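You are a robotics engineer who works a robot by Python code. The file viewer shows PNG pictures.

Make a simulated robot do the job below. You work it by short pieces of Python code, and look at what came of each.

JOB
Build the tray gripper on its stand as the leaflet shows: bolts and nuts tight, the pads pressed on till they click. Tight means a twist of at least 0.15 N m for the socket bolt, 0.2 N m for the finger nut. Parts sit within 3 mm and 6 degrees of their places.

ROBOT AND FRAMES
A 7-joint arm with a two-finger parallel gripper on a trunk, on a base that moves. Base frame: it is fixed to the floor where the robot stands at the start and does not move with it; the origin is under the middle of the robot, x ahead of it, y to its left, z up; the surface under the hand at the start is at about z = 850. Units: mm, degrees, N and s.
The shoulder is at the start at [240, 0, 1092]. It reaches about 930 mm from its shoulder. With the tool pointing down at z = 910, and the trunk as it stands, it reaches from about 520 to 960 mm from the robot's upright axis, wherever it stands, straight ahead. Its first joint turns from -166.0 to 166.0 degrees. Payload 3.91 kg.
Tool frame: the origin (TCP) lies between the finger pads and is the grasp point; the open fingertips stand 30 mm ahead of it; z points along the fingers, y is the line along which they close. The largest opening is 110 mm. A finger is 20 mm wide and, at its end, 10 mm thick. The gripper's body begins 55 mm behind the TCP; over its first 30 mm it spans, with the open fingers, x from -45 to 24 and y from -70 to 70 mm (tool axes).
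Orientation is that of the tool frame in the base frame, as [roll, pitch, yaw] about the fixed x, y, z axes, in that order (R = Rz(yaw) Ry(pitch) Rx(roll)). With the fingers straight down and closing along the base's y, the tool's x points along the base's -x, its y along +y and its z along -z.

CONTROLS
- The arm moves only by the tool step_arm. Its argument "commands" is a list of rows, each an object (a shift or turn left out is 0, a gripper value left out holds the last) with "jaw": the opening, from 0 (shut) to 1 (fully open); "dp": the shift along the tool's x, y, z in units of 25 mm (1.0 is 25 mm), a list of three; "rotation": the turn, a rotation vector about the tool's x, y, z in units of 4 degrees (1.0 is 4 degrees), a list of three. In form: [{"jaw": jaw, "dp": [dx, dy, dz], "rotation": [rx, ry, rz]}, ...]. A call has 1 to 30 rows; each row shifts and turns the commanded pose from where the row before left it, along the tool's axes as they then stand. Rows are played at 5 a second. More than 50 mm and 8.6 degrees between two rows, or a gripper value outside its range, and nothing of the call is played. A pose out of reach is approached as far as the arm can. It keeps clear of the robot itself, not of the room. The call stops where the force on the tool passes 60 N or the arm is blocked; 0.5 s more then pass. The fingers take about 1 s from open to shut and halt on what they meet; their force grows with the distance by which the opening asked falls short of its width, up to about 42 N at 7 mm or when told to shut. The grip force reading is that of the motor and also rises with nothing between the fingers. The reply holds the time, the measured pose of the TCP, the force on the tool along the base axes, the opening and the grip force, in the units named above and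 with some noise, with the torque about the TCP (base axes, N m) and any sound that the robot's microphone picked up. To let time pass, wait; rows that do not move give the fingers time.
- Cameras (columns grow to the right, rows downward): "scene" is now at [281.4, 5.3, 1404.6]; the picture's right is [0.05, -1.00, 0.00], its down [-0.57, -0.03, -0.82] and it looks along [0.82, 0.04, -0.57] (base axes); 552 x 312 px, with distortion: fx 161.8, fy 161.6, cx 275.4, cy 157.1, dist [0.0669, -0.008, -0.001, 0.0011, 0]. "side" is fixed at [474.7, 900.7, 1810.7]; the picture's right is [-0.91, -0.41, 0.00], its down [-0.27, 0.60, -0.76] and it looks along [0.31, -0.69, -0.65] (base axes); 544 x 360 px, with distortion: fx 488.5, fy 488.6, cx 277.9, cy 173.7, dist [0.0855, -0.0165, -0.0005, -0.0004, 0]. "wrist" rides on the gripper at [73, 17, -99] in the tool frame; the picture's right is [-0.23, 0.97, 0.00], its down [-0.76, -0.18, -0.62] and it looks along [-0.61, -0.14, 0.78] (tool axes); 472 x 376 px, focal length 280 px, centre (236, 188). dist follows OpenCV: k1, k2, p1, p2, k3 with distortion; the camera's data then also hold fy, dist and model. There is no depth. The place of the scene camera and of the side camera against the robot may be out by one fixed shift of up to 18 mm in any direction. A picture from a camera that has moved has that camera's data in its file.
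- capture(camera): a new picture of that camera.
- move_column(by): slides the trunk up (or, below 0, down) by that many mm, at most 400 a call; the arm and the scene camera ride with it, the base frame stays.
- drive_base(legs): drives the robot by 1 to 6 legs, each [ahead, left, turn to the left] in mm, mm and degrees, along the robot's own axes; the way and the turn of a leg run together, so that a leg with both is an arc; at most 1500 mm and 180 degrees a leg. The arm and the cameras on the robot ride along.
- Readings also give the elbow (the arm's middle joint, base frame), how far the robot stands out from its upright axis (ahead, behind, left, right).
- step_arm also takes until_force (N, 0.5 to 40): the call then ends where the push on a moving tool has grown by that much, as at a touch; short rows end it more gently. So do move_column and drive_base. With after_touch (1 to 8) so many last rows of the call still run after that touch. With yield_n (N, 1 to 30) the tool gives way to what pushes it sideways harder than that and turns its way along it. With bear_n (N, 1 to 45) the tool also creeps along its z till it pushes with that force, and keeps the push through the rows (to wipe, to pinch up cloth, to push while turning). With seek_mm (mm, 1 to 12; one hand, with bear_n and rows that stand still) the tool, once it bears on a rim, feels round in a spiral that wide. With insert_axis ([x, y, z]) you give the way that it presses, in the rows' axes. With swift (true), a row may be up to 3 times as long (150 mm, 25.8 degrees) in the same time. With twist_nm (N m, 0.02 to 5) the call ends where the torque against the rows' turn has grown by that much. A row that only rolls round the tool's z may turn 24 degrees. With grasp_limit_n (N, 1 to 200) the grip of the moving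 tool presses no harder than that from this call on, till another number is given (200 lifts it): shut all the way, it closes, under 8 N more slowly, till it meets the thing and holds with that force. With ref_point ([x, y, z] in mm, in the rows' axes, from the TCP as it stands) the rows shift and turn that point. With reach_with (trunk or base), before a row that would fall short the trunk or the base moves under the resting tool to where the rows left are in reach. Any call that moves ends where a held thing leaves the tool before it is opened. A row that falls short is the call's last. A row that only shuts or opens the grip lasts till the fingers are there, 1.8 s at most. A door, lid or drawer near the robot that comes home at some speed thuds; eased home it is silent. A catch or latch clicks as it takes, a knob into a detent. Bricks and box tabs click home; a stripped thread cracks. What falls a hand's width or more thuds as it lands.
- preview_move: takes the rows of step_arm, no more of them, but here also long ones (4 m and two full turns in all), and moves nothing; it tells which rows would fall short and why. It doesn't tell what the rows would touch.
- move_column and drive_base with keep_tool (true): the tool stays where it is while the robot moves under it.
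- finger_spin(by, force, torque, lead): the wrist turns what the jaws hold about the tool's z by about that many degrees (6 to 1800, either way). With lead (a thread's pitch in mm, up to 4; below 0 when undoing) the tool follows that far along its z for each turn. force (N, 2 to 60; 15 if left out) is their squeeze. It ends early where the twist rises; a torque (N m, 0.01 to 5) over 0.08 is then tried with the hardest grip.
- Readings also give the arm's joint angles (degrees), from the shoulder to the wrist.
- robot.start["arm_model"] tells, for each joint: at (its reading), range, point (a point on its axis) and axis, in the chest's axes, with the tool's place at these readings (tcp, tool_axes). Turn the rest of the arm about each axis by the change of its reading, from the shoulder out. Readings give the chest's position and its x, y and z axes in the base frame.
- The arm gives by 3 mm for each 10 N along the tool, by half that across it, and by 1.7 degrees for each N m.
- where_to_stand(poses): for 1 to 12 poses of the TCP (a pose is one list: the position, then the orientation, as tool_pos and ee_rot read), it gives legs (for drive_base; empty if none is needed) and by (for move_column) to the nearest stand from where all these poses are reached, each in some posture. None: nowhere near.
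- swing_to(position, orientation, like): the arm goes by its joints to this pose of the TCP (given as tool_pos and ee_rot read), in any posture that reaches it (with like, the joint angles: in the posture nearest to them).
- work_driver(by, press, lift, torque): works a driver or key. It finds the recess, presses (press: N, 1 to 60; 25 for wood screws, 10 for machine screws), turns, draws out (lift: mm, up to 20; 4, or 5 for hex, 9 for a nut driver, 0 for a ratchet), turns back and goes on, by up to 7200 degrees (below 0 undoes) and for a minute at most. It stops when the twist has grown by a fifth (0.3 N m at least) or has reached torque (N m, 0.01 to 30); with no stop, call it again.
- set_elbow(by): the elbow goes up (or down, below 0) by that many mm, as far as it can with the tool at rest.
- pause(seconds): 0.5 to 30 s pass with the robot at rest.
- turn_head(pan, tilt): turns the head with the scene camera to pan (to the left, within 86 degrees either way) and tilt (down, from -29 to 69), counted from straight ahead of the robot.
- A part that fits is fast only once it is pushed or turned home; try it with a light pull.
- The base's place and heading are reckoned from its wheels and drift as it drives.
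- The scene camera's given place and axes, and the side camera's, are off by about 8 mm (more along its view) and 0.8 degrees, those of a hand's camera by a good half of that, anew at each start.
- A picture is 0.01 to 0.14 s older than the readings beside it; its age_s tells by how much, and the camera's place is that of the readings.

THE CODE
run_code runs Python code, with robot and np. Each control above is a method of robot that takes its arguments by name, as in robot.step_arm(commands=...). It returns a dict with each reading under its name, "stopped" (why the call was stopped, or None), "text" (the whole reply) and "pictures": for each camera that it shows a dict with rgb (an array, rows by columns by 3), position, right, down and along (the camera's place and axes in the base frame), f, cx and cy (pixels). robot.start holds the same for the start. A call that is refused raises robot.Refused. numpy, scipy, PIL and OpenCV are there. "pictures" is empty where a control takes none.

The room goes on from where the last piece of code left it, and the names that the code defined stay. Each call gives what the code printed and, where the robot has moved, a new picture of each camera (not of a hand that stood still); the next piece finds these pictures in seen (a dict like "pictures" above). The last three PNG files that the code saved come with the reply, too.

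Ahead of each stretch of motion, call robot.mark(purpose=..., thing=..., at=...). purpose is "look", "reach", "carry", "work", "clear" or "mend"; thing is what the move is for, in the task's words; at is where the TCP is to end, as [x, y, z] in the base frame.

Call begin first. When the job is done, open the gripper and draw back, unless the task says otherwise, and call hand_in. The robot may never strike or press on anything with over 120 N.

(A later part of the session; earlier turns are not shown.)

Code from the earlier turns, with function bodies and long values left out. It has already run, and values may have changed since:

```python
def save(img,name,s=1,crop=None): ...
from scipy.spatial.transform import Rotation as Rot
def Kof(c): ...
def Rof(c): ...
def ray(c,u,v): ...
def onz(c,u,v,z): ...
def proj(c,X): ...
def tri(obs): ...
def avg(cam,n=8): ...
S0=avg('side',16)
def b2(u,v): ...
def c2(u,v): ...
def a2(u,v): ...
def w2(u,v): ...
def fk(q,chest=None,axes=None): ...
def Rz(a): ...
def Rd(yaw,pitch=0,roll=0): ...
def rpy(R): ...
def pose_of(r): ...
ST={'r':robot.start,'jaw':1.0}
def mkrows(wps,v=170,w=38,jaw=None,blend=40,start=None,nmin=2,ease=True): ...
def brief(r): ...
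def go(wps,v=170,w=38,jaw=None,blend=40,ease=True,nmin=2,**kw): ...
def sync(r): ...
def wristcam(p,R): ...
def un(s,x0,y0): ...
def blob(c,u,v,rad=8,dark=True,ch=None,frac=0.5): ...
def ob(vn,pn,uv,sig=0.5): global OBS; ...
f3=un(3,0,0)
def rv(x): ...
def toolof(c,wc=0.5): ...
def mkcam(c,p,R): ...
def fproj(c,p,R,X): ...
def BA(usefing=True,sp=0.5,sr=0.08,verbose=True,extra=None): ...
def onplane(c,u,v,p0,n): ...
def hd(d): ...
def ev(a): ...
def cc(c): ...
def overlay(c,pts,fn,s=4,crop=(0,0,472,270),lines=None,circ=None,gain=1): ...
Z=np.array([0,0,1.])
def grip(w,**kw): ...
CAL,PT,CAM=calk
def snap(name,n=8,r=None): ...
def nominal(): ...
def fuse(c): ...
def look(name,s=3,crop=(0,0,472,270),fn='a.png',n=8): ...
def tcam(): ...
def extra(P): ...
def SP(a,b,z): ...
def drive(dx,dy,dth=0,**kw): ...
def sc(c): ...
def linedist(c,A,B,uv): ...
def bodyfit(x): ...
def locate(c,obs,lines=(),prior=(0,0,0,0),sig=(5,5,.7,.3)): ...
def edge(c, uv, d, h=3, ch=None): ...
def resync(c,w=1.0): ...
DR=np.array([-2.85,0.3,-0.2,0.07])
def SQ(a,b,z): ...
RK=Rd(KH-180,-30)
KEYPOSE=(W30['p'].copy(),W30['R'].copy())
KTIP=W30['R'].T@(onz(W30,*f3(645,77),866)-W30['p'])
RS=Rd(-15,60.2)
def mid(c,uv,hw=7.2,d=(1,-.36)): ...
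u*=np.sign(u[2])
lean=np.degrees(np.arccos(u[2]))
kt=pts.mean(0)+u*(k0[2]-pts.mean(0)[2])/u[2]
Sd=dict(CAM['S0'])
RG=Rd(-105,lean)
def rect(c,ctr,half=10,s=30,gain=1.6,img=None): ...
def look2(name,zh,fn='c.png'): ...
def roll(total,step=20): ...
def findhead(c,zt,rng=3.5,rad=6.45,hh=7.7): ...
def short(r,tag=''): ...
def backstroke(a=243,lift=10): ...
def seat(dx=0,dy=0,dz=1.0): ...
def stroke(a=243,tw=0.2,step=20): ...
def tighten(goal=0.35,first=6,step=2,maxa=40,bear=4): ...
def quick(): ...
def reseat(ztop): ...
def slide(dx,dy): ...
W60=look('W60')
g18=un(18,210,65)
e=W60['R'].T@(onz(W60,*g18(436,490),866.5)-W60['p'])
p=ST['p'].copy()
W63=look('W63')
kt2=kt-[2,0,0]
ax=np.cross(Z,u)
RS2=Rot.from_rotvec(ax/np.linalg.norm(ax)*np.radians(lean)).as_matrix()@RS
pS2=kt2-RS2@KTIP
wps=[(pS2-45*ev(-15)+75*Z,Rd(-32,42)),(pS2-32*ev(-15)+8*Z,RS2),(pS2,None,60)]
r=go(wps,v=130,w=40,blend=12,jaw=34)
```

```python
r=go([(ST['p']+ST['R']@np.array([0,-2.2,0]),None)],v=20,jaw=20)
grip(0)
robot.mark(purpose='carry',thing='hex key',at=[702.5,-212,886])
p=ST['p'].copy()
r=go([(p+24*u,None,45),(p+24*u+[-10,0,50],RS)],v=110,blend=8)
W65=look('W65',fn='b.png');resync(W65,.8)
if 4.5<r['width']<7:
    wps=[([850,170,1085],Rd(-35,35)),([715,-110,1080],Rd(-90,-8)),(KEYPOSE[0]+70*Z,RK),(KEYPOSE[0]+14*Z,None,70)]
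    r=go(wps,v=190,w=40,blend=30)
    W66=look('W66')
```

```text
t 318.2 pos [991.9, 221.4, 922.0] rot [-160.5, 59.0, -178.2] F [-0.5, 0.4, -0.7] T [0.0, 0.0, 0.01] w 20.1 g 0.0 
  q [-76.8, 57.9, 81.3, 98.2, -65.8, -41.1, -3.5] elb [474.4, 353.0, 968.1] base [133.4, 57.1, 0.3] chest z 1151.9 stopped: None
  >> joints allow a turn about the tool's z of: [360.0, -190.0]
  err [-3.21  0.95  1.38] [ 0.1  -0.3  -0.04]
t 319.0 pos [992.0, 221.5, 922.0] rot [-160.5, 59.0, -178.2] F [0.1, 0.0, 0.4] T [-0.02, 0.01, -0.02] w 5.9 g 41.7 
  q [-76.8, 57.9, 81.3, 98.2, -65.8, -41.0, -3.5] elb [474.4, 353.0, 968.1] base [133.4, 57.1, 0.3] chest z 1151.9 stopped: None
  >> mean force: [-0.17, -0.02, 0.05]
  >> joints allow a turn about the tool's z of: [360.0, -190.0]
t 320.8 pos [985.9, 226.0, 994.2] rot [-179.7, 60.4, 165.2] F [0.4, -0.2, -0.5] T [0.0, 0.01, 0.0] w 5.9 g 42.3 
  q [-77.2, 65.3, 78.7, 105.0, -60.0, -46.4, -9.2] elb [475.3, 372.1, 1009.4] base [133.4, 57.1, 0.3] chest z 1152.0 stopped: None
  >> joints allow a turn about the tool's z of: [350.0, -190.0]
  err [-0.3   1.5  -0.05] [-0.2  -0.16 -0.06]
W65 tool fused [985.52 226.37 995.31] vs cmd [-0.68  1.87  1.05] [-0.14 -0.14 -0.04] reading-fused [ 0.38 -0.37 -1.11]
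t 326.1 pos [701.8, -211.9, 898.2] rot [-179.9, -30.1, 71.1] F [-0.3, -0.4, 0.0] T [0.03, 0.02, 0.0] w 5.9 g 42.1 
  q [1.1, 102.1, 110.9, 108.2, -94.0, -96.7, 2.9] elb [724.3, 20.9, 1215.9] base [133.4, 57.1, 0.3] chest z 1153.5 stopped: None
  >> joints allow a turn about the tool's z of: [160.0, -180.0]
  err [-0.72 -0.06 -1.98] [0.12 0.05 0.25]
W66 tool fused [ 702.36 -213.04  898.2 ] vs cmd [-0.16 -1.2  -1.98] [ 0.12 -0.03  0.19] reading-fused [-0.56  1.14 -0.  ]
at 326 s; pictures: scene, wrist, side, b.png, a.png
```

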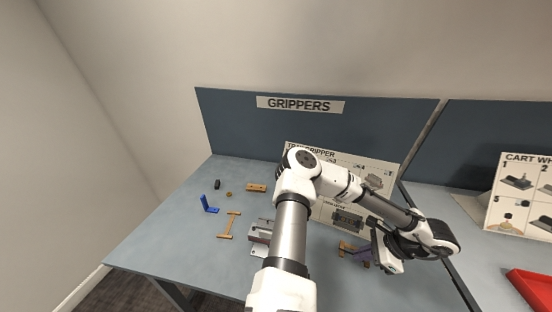

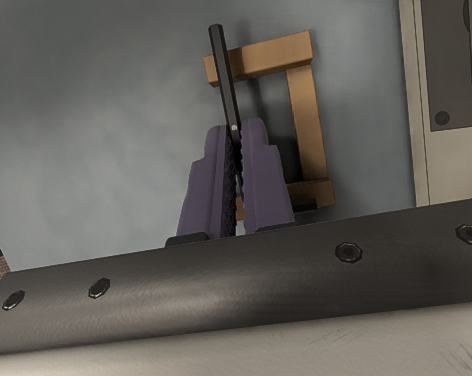

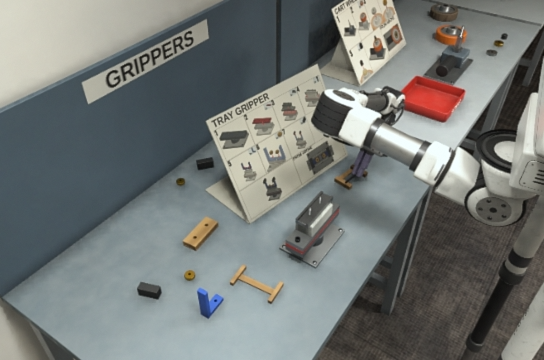

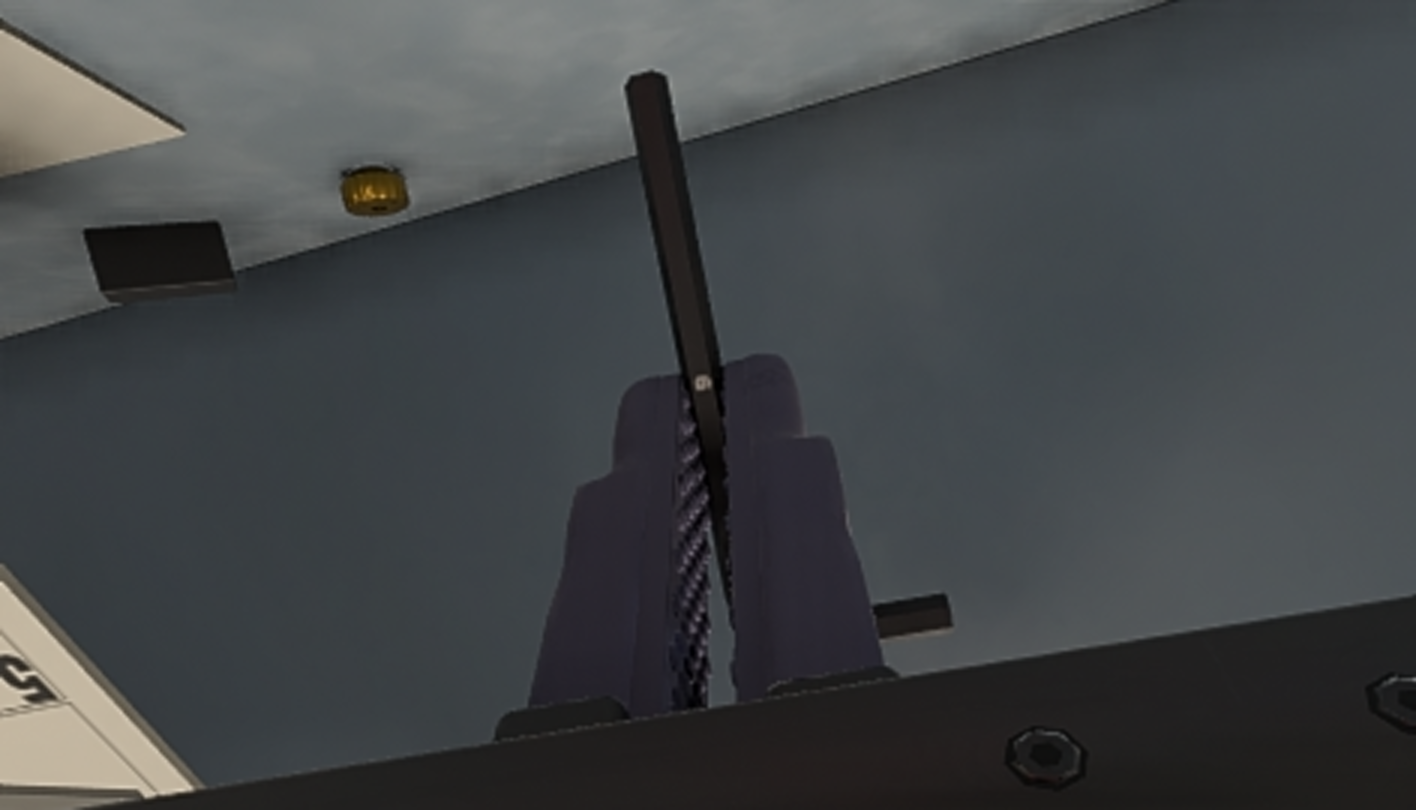

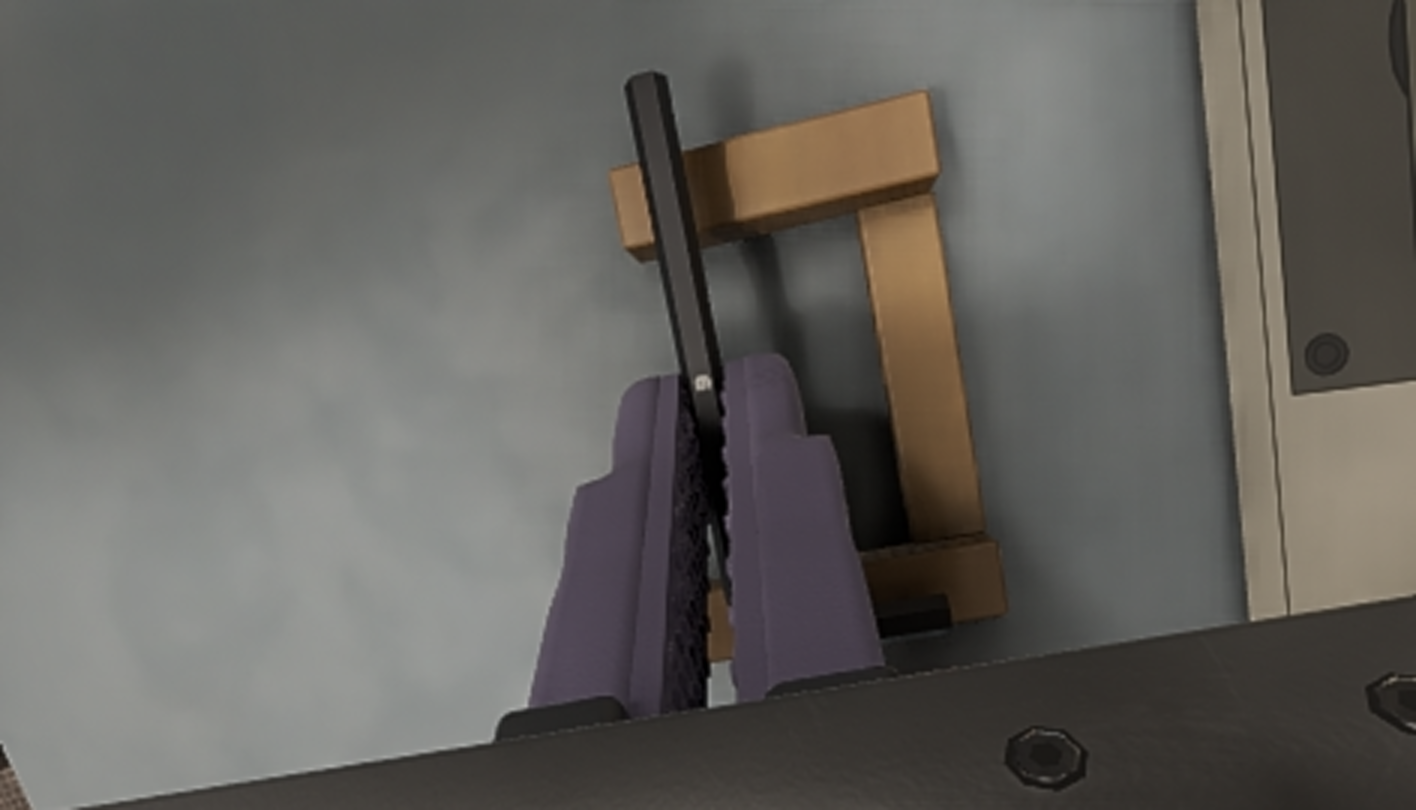

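```python
r=go([(ST['p']+[0.5,0.5,-16],None)],v=14,until_force=2.5)
robot.mark(purpose='clear',thing='hex key',at=[703,-212,950])
r=grip(22);ST['p'],ST['R']=pose_of(r)
W67=look('W67',fn='b.png')
W1c=CAM['W1'];W0c=CAM['W0']
print('f2 top corners',tri([(W1c,*f3(136,340)),(W0c,*w2(65,620))]),tri([(W1c,*f3(203,340)),(W0c,*w2(119,633))]))
print('f2 toe',[onz(W1c,*f3(*p),859.9) for p in [(88,66),(158,70),(135,163),(196,166)]])
```

```text
t 328.0 pos [702.7, -212.5, 887.1] rot [180.0, -30.1, 71.1] F [0.0, 0.7, 0.6] T [0.0, -0.03, -0.03] w 5.9 g 42.7 
  q [1.5, 100.8, 111.7, 107.7, -92.8, -96.3, 2.6] elb [724.0, 18.7, 1206.7] base [133.4, 57.1, 0.3] chest z 1153.9 stopped: stopped in row 7: the force on the tool changed by as much as was asked; the commanded pose now lies on the row's line, as far along as the tool got
  >> joints allow a turn about the tool's z of: [170.0, -170.0]
  >> stopped in row 7: the force on the tool changed by as much as was asked; the commanded pose now lies on the row's line, as far along as the tool got
  err [-0.32 -1.16  2.92] [ 0.09 -0.03  0.2 ]
t 329.0 pos [702.0, -211.5, 887.6] rot [180.0, -30.2, 71.1] F [0.8, -0.6, 0.0] T [-0.01, -0.01, 0.0] w 21.7 g 0.1 
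  q [1.4, 100.8, 111.7, 108.0, -92.8, -96.3, 2.4] elb [726.9, 18.0, 1207.9] base [133.4, 57.1, 0.3] chest z 1153.9 stopped: None
  >> mean force: [-0.05, 0.05, 0.13]
  >> joints allow a turn about the tool's z of: [170.0, -170.0]
W67 tool fused [ 701.5  -211.52  887.25] vs cmd [-0.5  -0.02 -0.35] [-0.03 -0.01 -0.04] reading-fused [0.5  0.02 0.35]
f2 top corners (array([ 800.43, -430.52,  938.3 ]), [array([-0.34, -0.45]), array([0.05, 0.33])]) (array([ 812.74, -410.03,  939.46]), [array([-0.45, -0.62]), array([0.08, 0.46])])
f2 toe [array([ 760.48, -398.23,  859.9 ]), array([ 773.14, -380.23,  859.9 ]), array([ 798.77, -429.34,  859.9 ]), array([ 812.01, -411.6 ,  859.9 ])]
at 329 s; pictures: scene, wrist, side, b.png
```

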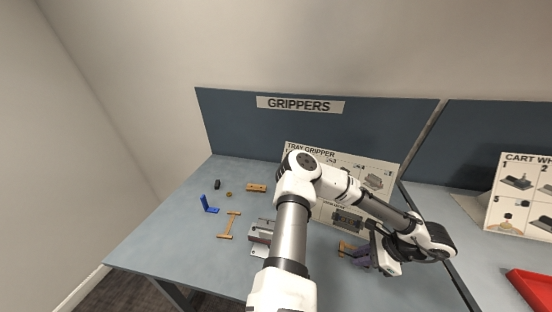

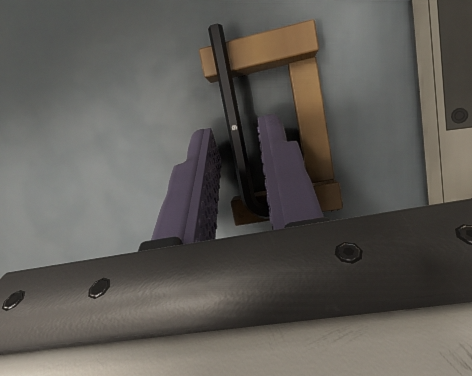

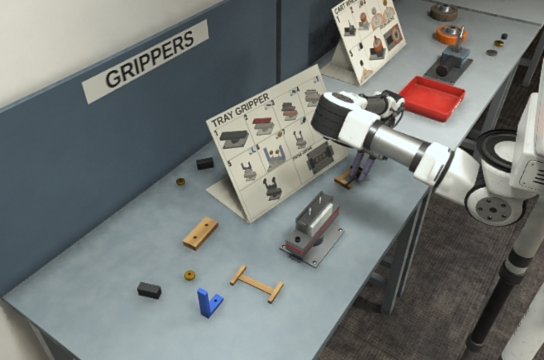

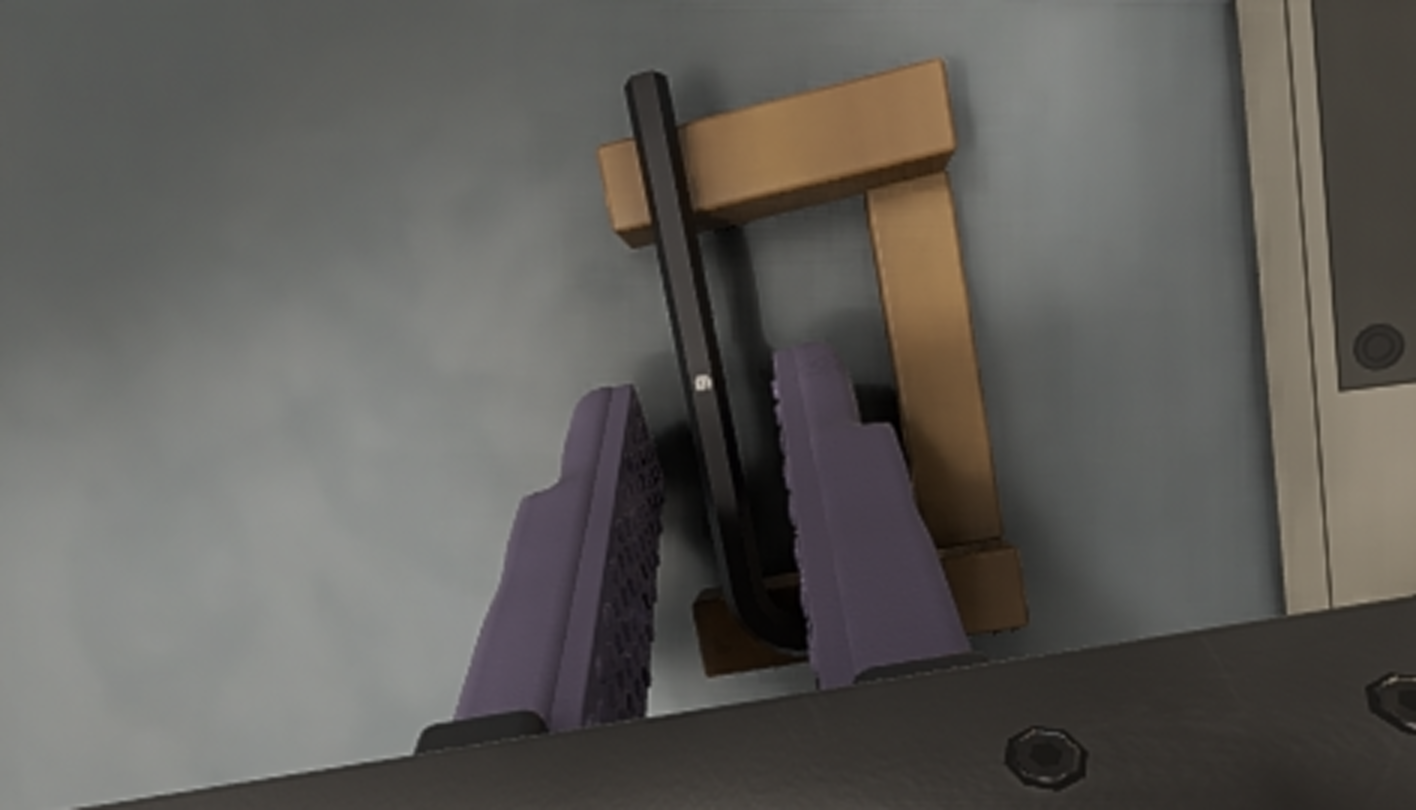

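```python
F2=np.array([806.5,-423.3,940])
robot.mark(purpose='reach',thing='blue finger',at=[806.5,-423.3,918])
wps=[(ST['p']+45*Z,None,90),([745,-345,1000],Rd(-62,-10)),(F2+58*Z,Rd(-39)),(F2+44*Z,None,60)]
print(robot.preview_move(commands=mkrows(wps+[(F2-22*Z,None)],w=40)[0])['text'])
rows,path=mkrows(wps,v=170,w=40,blend=18);rows[4]['jaw']=46/110
r=robot.step_arm(commands=rows);ST['r']=r;ST['p'],ST['R']=path[-1];brief(r)
W68=look('W68');overlay(W68,None,'c.png',7,(160,0,320,150),gain=1.5)
```

```text
every row is in reach
t 332.6 pos [805.6, -424.5, 985.8] rot [179.9, 0.0, 140.9] F [0.3, 0.8, -0.4] T [-0.05, -0.01, 0.01] w 45.7 g 0.1 
  q [17.2, 100.5, 100.9, 63.2, -104.2, -85.2, -39.5] elb [698.6, -79.5, 1209.9] base [133.4, 57.1, 0.3] chest z 1152.5 stopped: None
  >> joints allow a turn about the tool's z of: [210.0, -140.0]
W68 tool fused [ 806.18 -424.92  985.24] vs cmd [-0.32 -1.62  1.24] [ 0.09 -0.14 -0.16] reading-fused [-0.58  0.42  0.56]
at 333 s; pictures: scene, wrist, side, a.png, c.png
```

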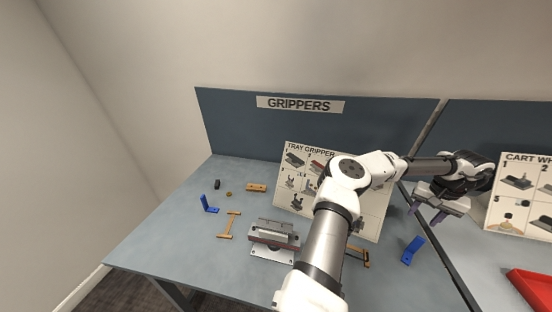

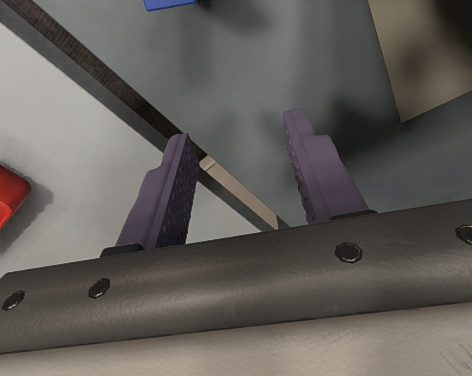

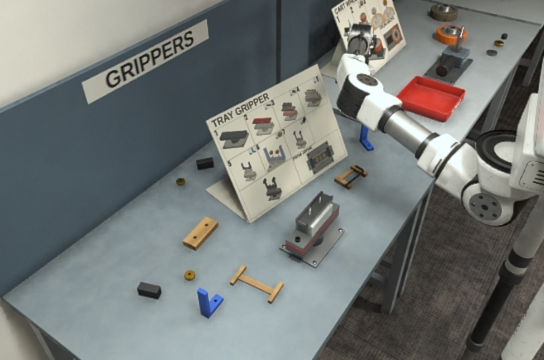

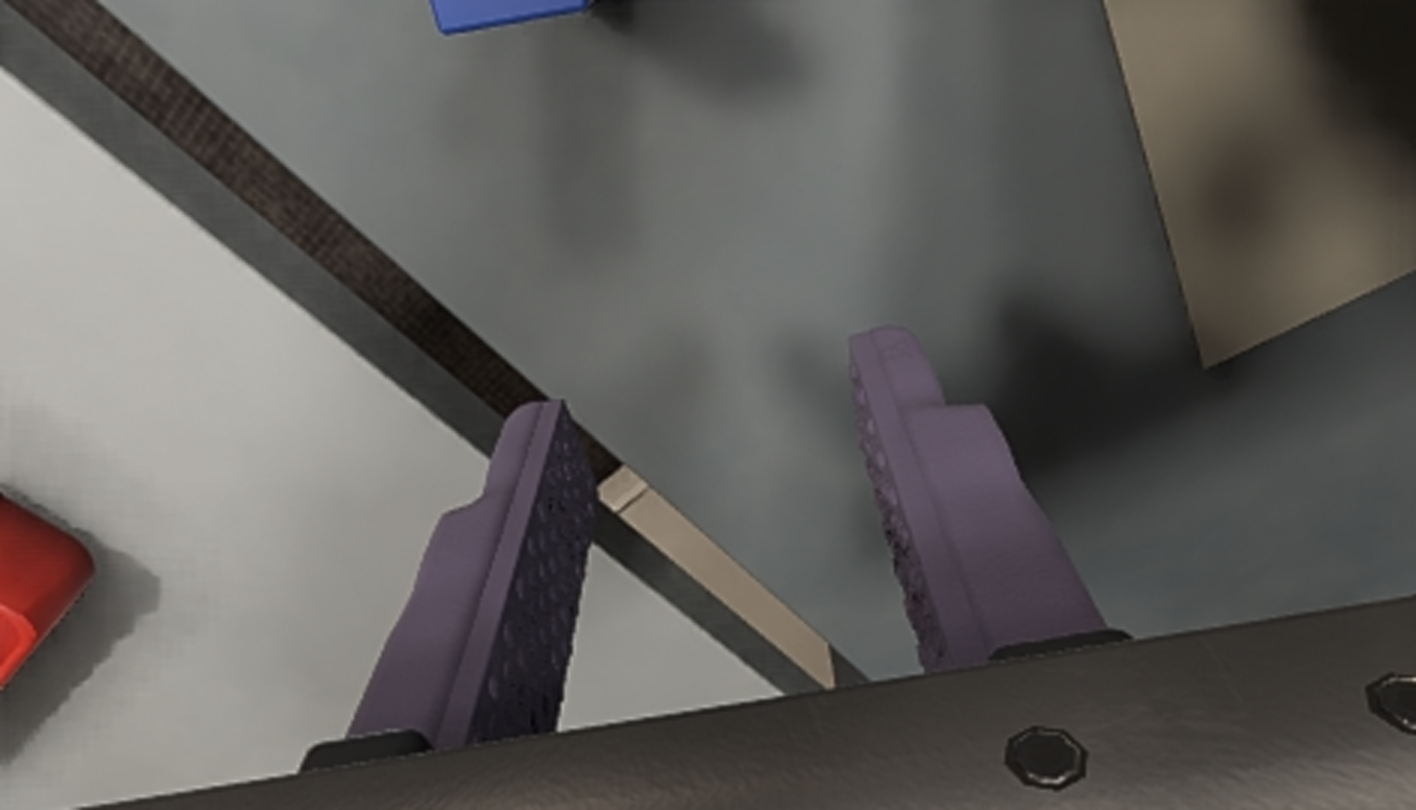

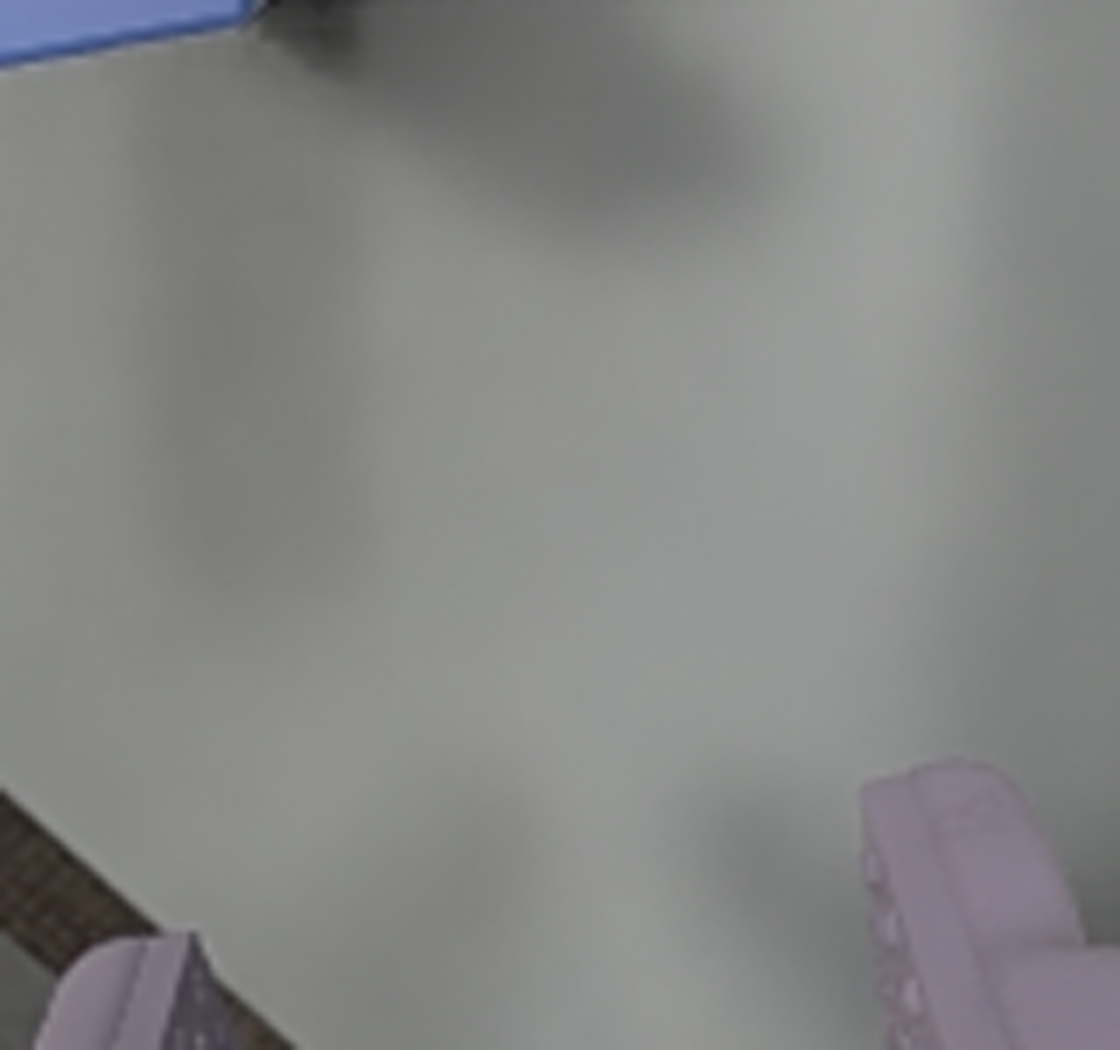

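```python
S68=avg('side',12);C68=avg('scene',12)
for p in [(441,36),(591,11)]: print(onz(W68,*f3(*p),940))
print('leaf base corner',onz(W68,*f3(1207,367),853))
Cc=sc(C68);Cc['position']=Cc['position']
overlay(Cc,[PT[n]+DR[:3] for n in ['leafBL','leafBR','leafTL','leafTR','f2h','f1h','nut1']],'a.png',5,(190,130,470,290))
Sd['rgb']=S68['rgb'];Sd['rgbf']=S68['rgbf']
overlay(Sd,[PT[n]+DR[:3] for n in ['leafBL','leafBR','leafTL','leafTR','f2h','f1h','nut1']],'b.png',4,(120,50,420,330))
save(np.clip(np.abs(S68['rgbf']-S0['rgbf'])*3,0,255).astype(np.uint8),'c.png',2)
```

```text
[ 741.91 -406.49  940.  ]
[ 757.41 -390.72  940.  ]
leaf base corner [ 945.9  -366.59  853.  ]
at 333 s; pictures: a.png, b.png, c.png
```

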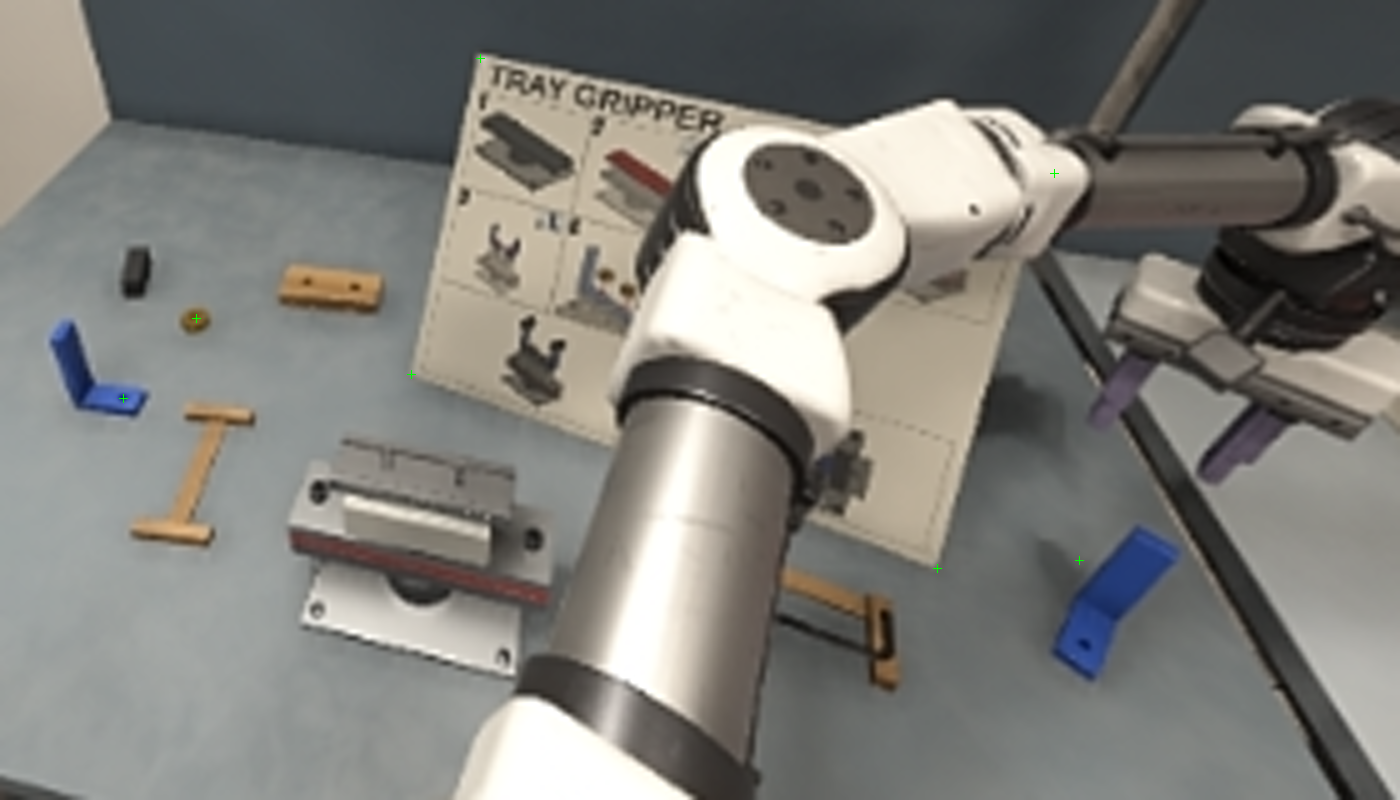

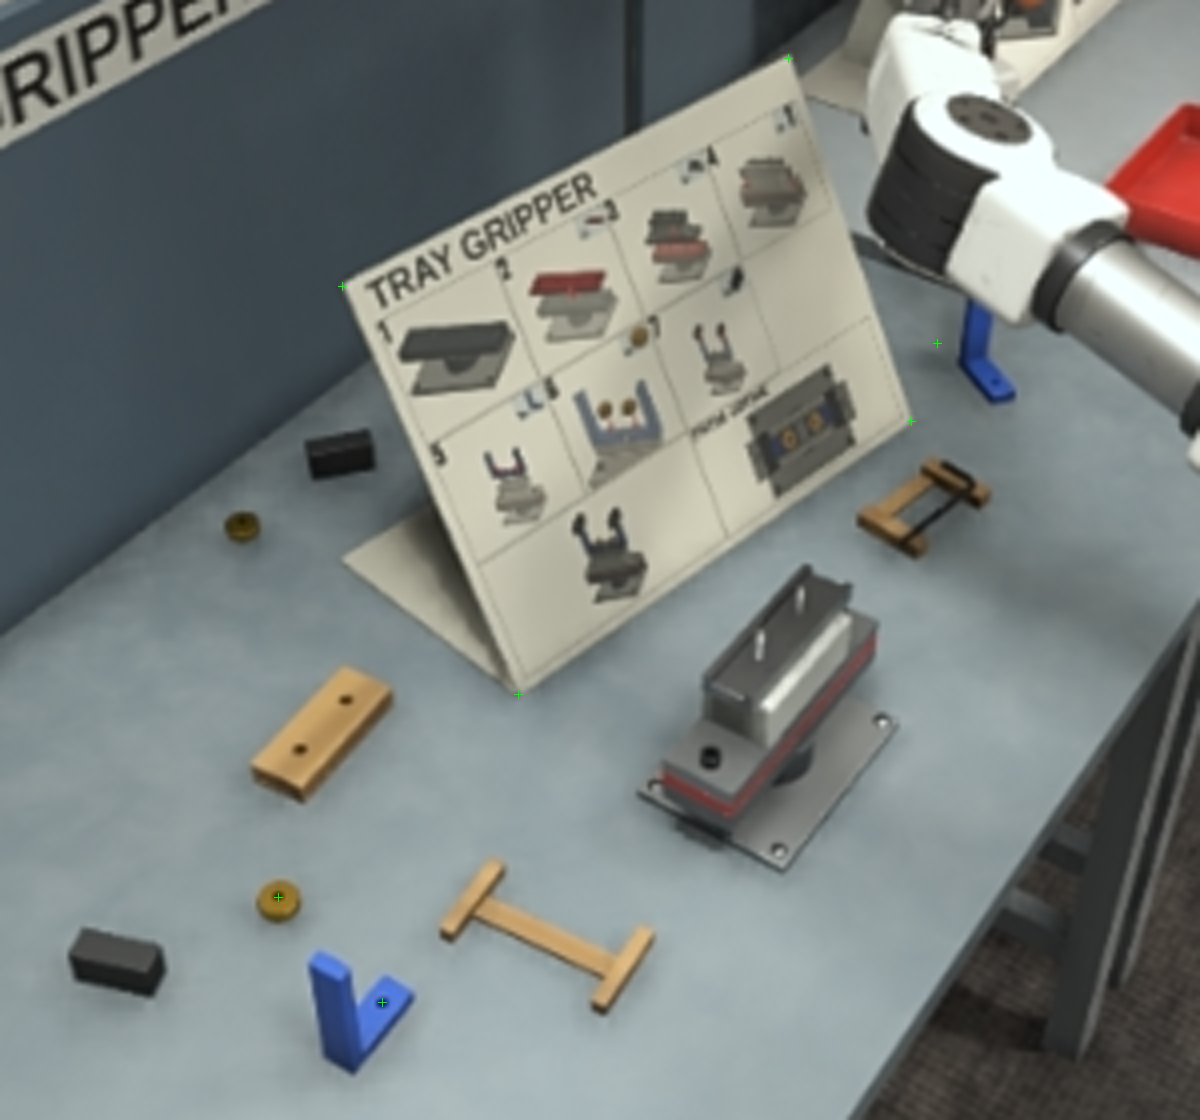

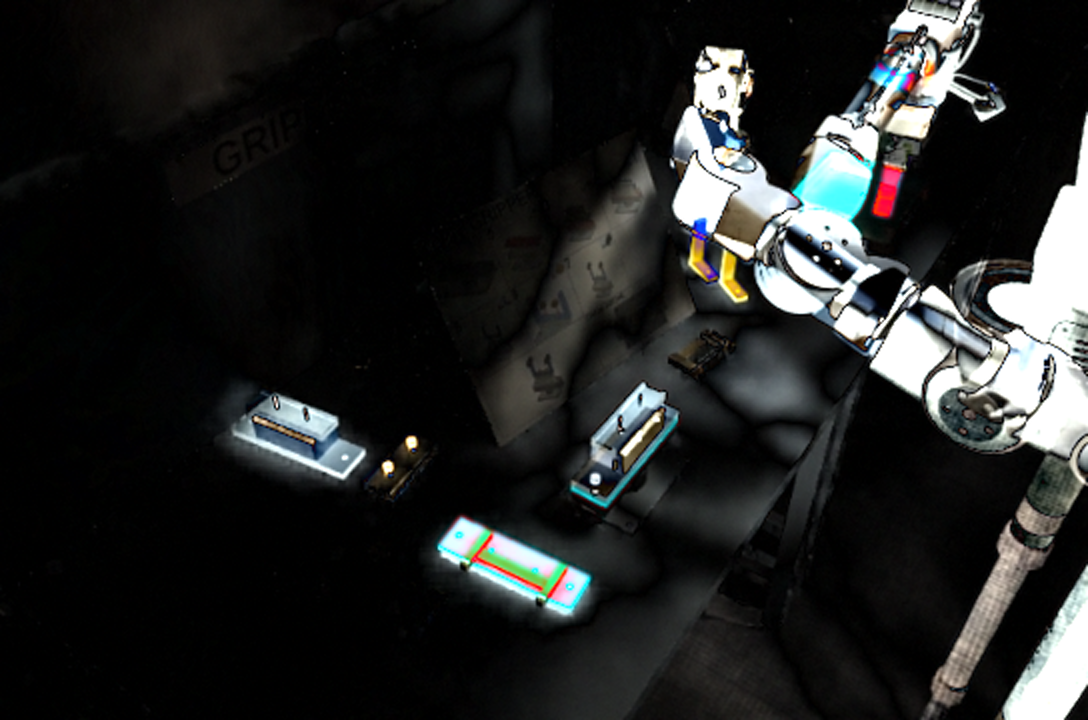

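```python
resync(W68,.8)
F2=np.array([746.1,-395.1,940])
robot.mark(purpose='reach',thing='blue finger',at=[746,-395,918])
r=go([(F2+43*Z,Rd(-44.5))],v=110)
W69=look('W69');overlay(W69,None,'c.png',7,(160,0,320,150),gain=1.5)
```

```text
t 334.3 pos [747.6, -394.8, 981.9] rot [-179.6, 0.0, 135.7] F [-0.9, 0.5, -0.3] T [-0.01, 0.0, -0.03] w 45.7 g 0.1 
  q [9.9, 102.5, 99.5, 82.0, -104.2, -82.3, -45.5] elb [712.5, -37.9, 1227.9] base [133.4, 57.1, 0.3] chest z 1153.0 stopped: None
  >> joints allow a turn about the tool's z of: [210.0, -130.0]
  err [ 1.5  0.3 -1.1] [-0.29  0.28  0.2 ]
W69 tool fused [ 748.15 -395.04  982.08] vs cmd [ 2.05  0.06 -0.92] [-0.23  0.31  0.2 ] reading-fused [-0.55  0.24 -0.18]
at 334 s; pictures: scene, wrist, side, a.png, c.png
```

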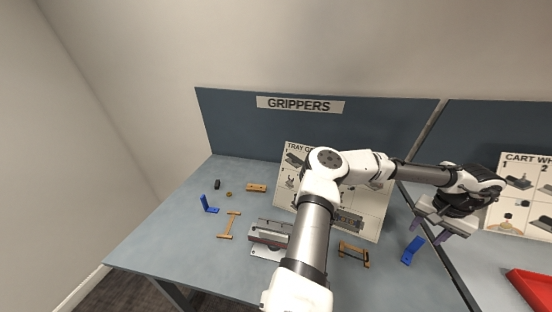

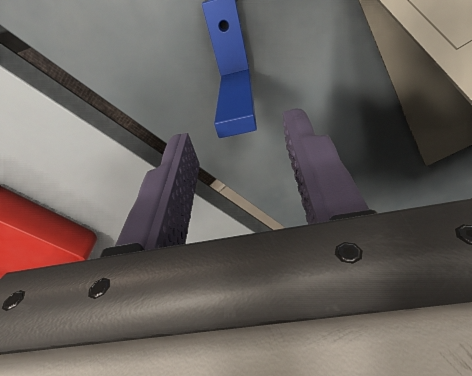

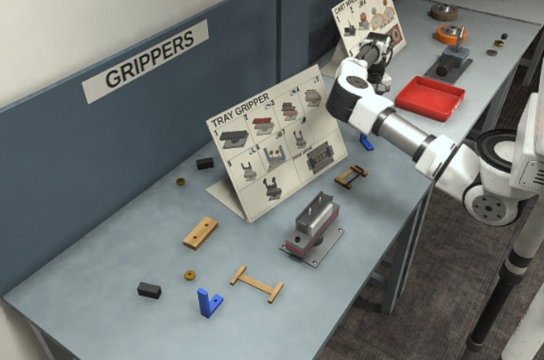

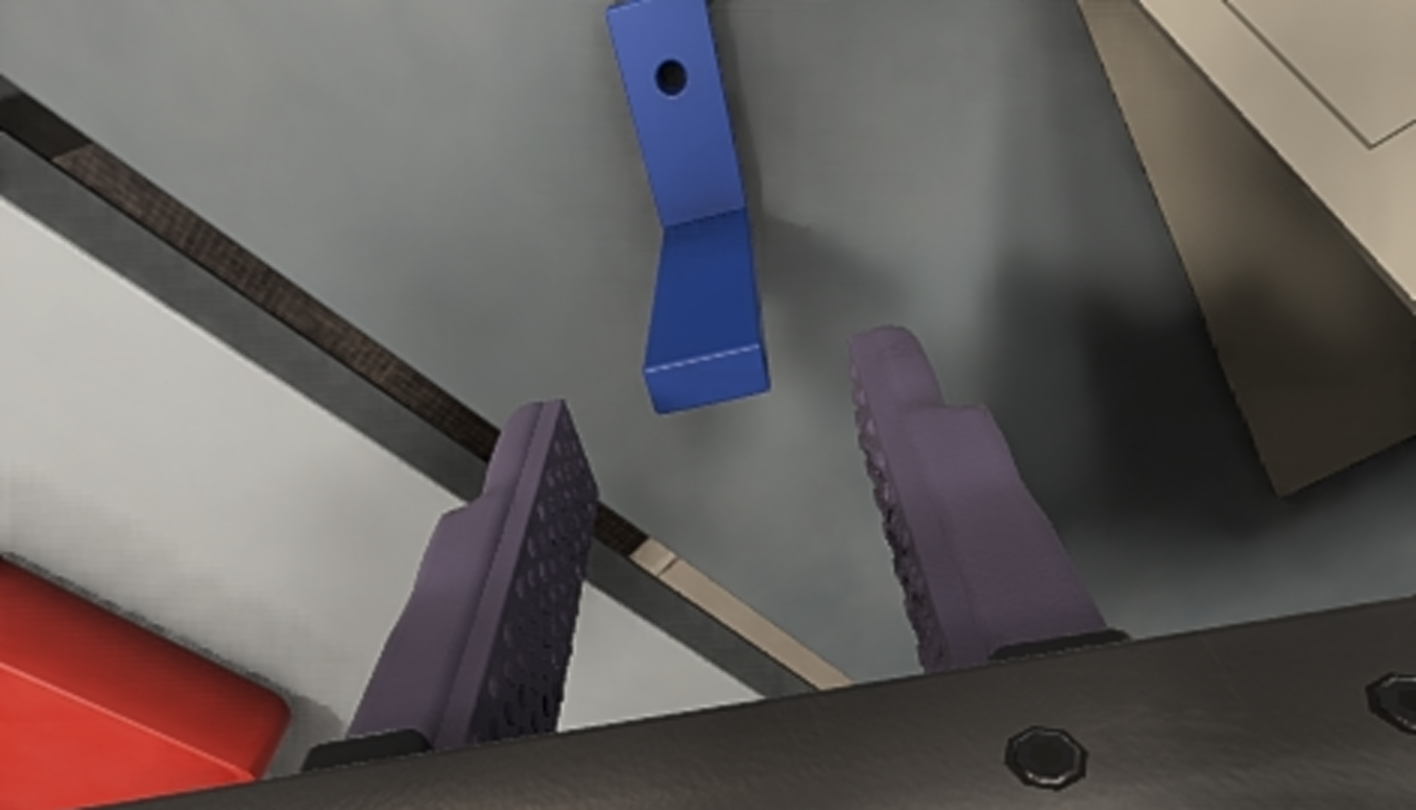

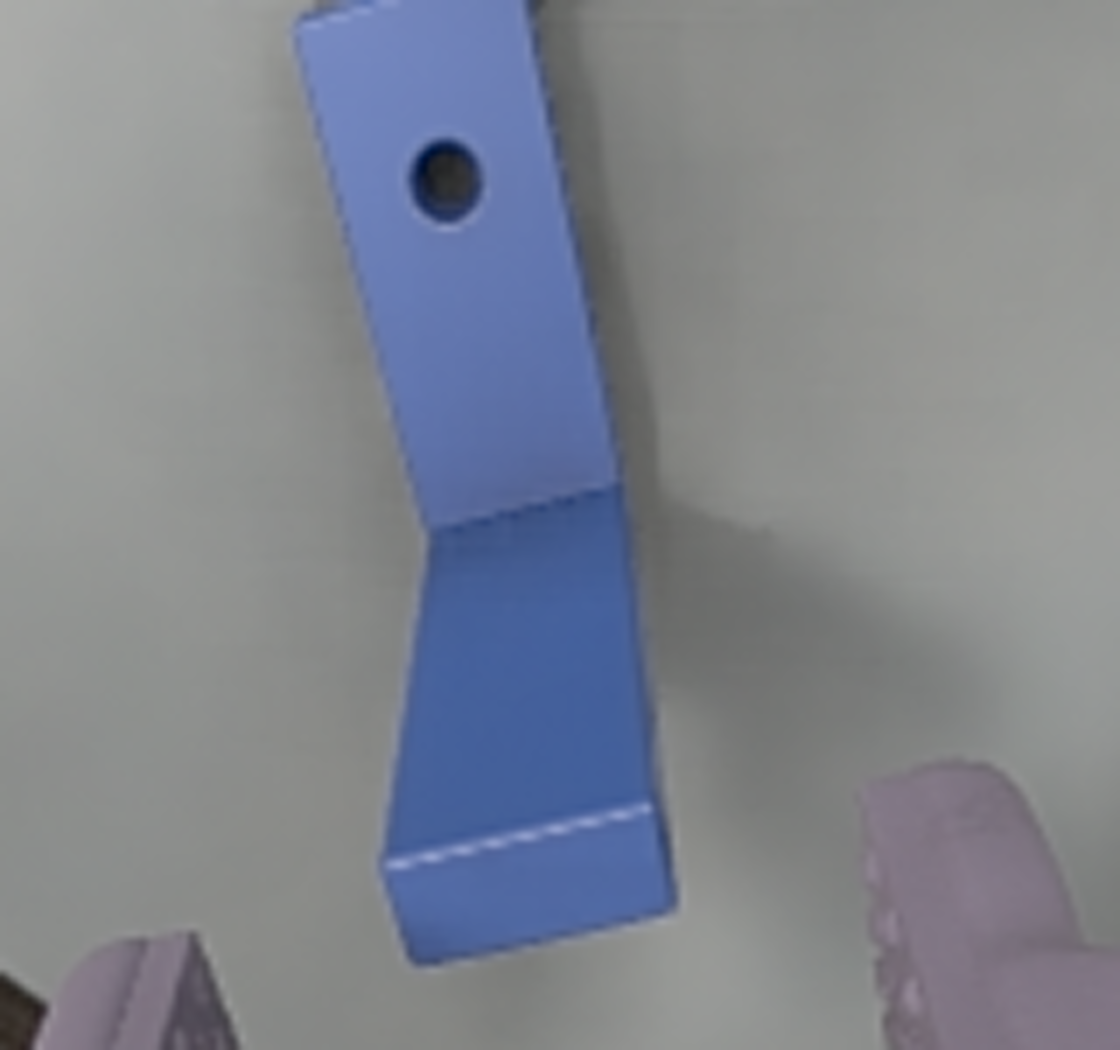

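```python
g=un(7,160,0)
h=onz(W69,*g(446,181),859.5);a=onz(W69,*g(428,533),859.5);b=onz(W69,*g(619,484),859.5);m=(a+b)/2
print(h,a,b,np.linalg.norm(a-b),hd(m-h),np.linalg.norm(m-h))
FY=hd(m-h);t=onplane(W69,*g(519,836),m,ev(FY));print('top',t,onz(W69,*g(546,941),t[2]),(onz(W69,*g(546,941),t[2])-t)@ev(FY))
F2=m+5*ev(FY);F2[2]=918
resync(W69,.9)
r=go([(F2+45*Z,Rd(FY)),(F2,None)],v=70,blend=8)
grip(0)
W70=look('W70');overlay(W70,None,'c.png',7,(160,0,320,150),gain=1.5)
```

```text
[ 719.34 -369.51  859.5 ] [ 734.91 -399.31  859.5 ] [ 749.55 -383.89  859.5 ] 21.258528289026508 -43.98221625693608 31.811884586329715
top [ 742.67 -391.15  941.52] [ 749.12 -397.42  941.52] 8.994616179316546
t 336.1 pos [744.8, -393.1, 917.0] rot [180.0, 0.4, 135.8] F [0.5, 1.5, -0.1] T [0.0, 0.0, -0.02] w 45.7 g 0.1 
  q [10.4, 97.8, 103.5, 83.0, -99.4, -77.5, -47.0] elb [716.7, -36.6, 1194.7] base [133.4, 57.1, 0.3] chest z 1153.1 stopped: None
  >> joints allow a turn about the tool's z of: [220.0, -140.0]
  err [-1.03  1.97 -1.  ] [-0.28 -0.29 -0.22]
t 337.3 pos [745.3, -392.8, 917.0] rot [179.8, 0.0, 135.7] F [-0.3, 0.7, 0.2] T [-0.01, -0.01, 0.02] w 21.2 g 42.2 
  q [10.6, 97.7, 103.6, 82.6, -99.5, -77.9, -46.8] elb [718.2, -41.0, 1194.3] base [133.4, 57.1, 0.3] chest z 1153.1 stopped: None
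  >> mean force: [-0.01, 0.08, 0.0]
  >> joints allow a turn about the tool's z of: [220.0, -140.0]
W70 tool fused [ 745.7  -392.96  916.86] vs cmd [-0.13  2.11 -1.14] [ 0.21 -0.15 -0.34] reading-fused [-0.4   0.16  0.14]
at 337 s; pictures: scene, wrist, side, a.png, c.png
```

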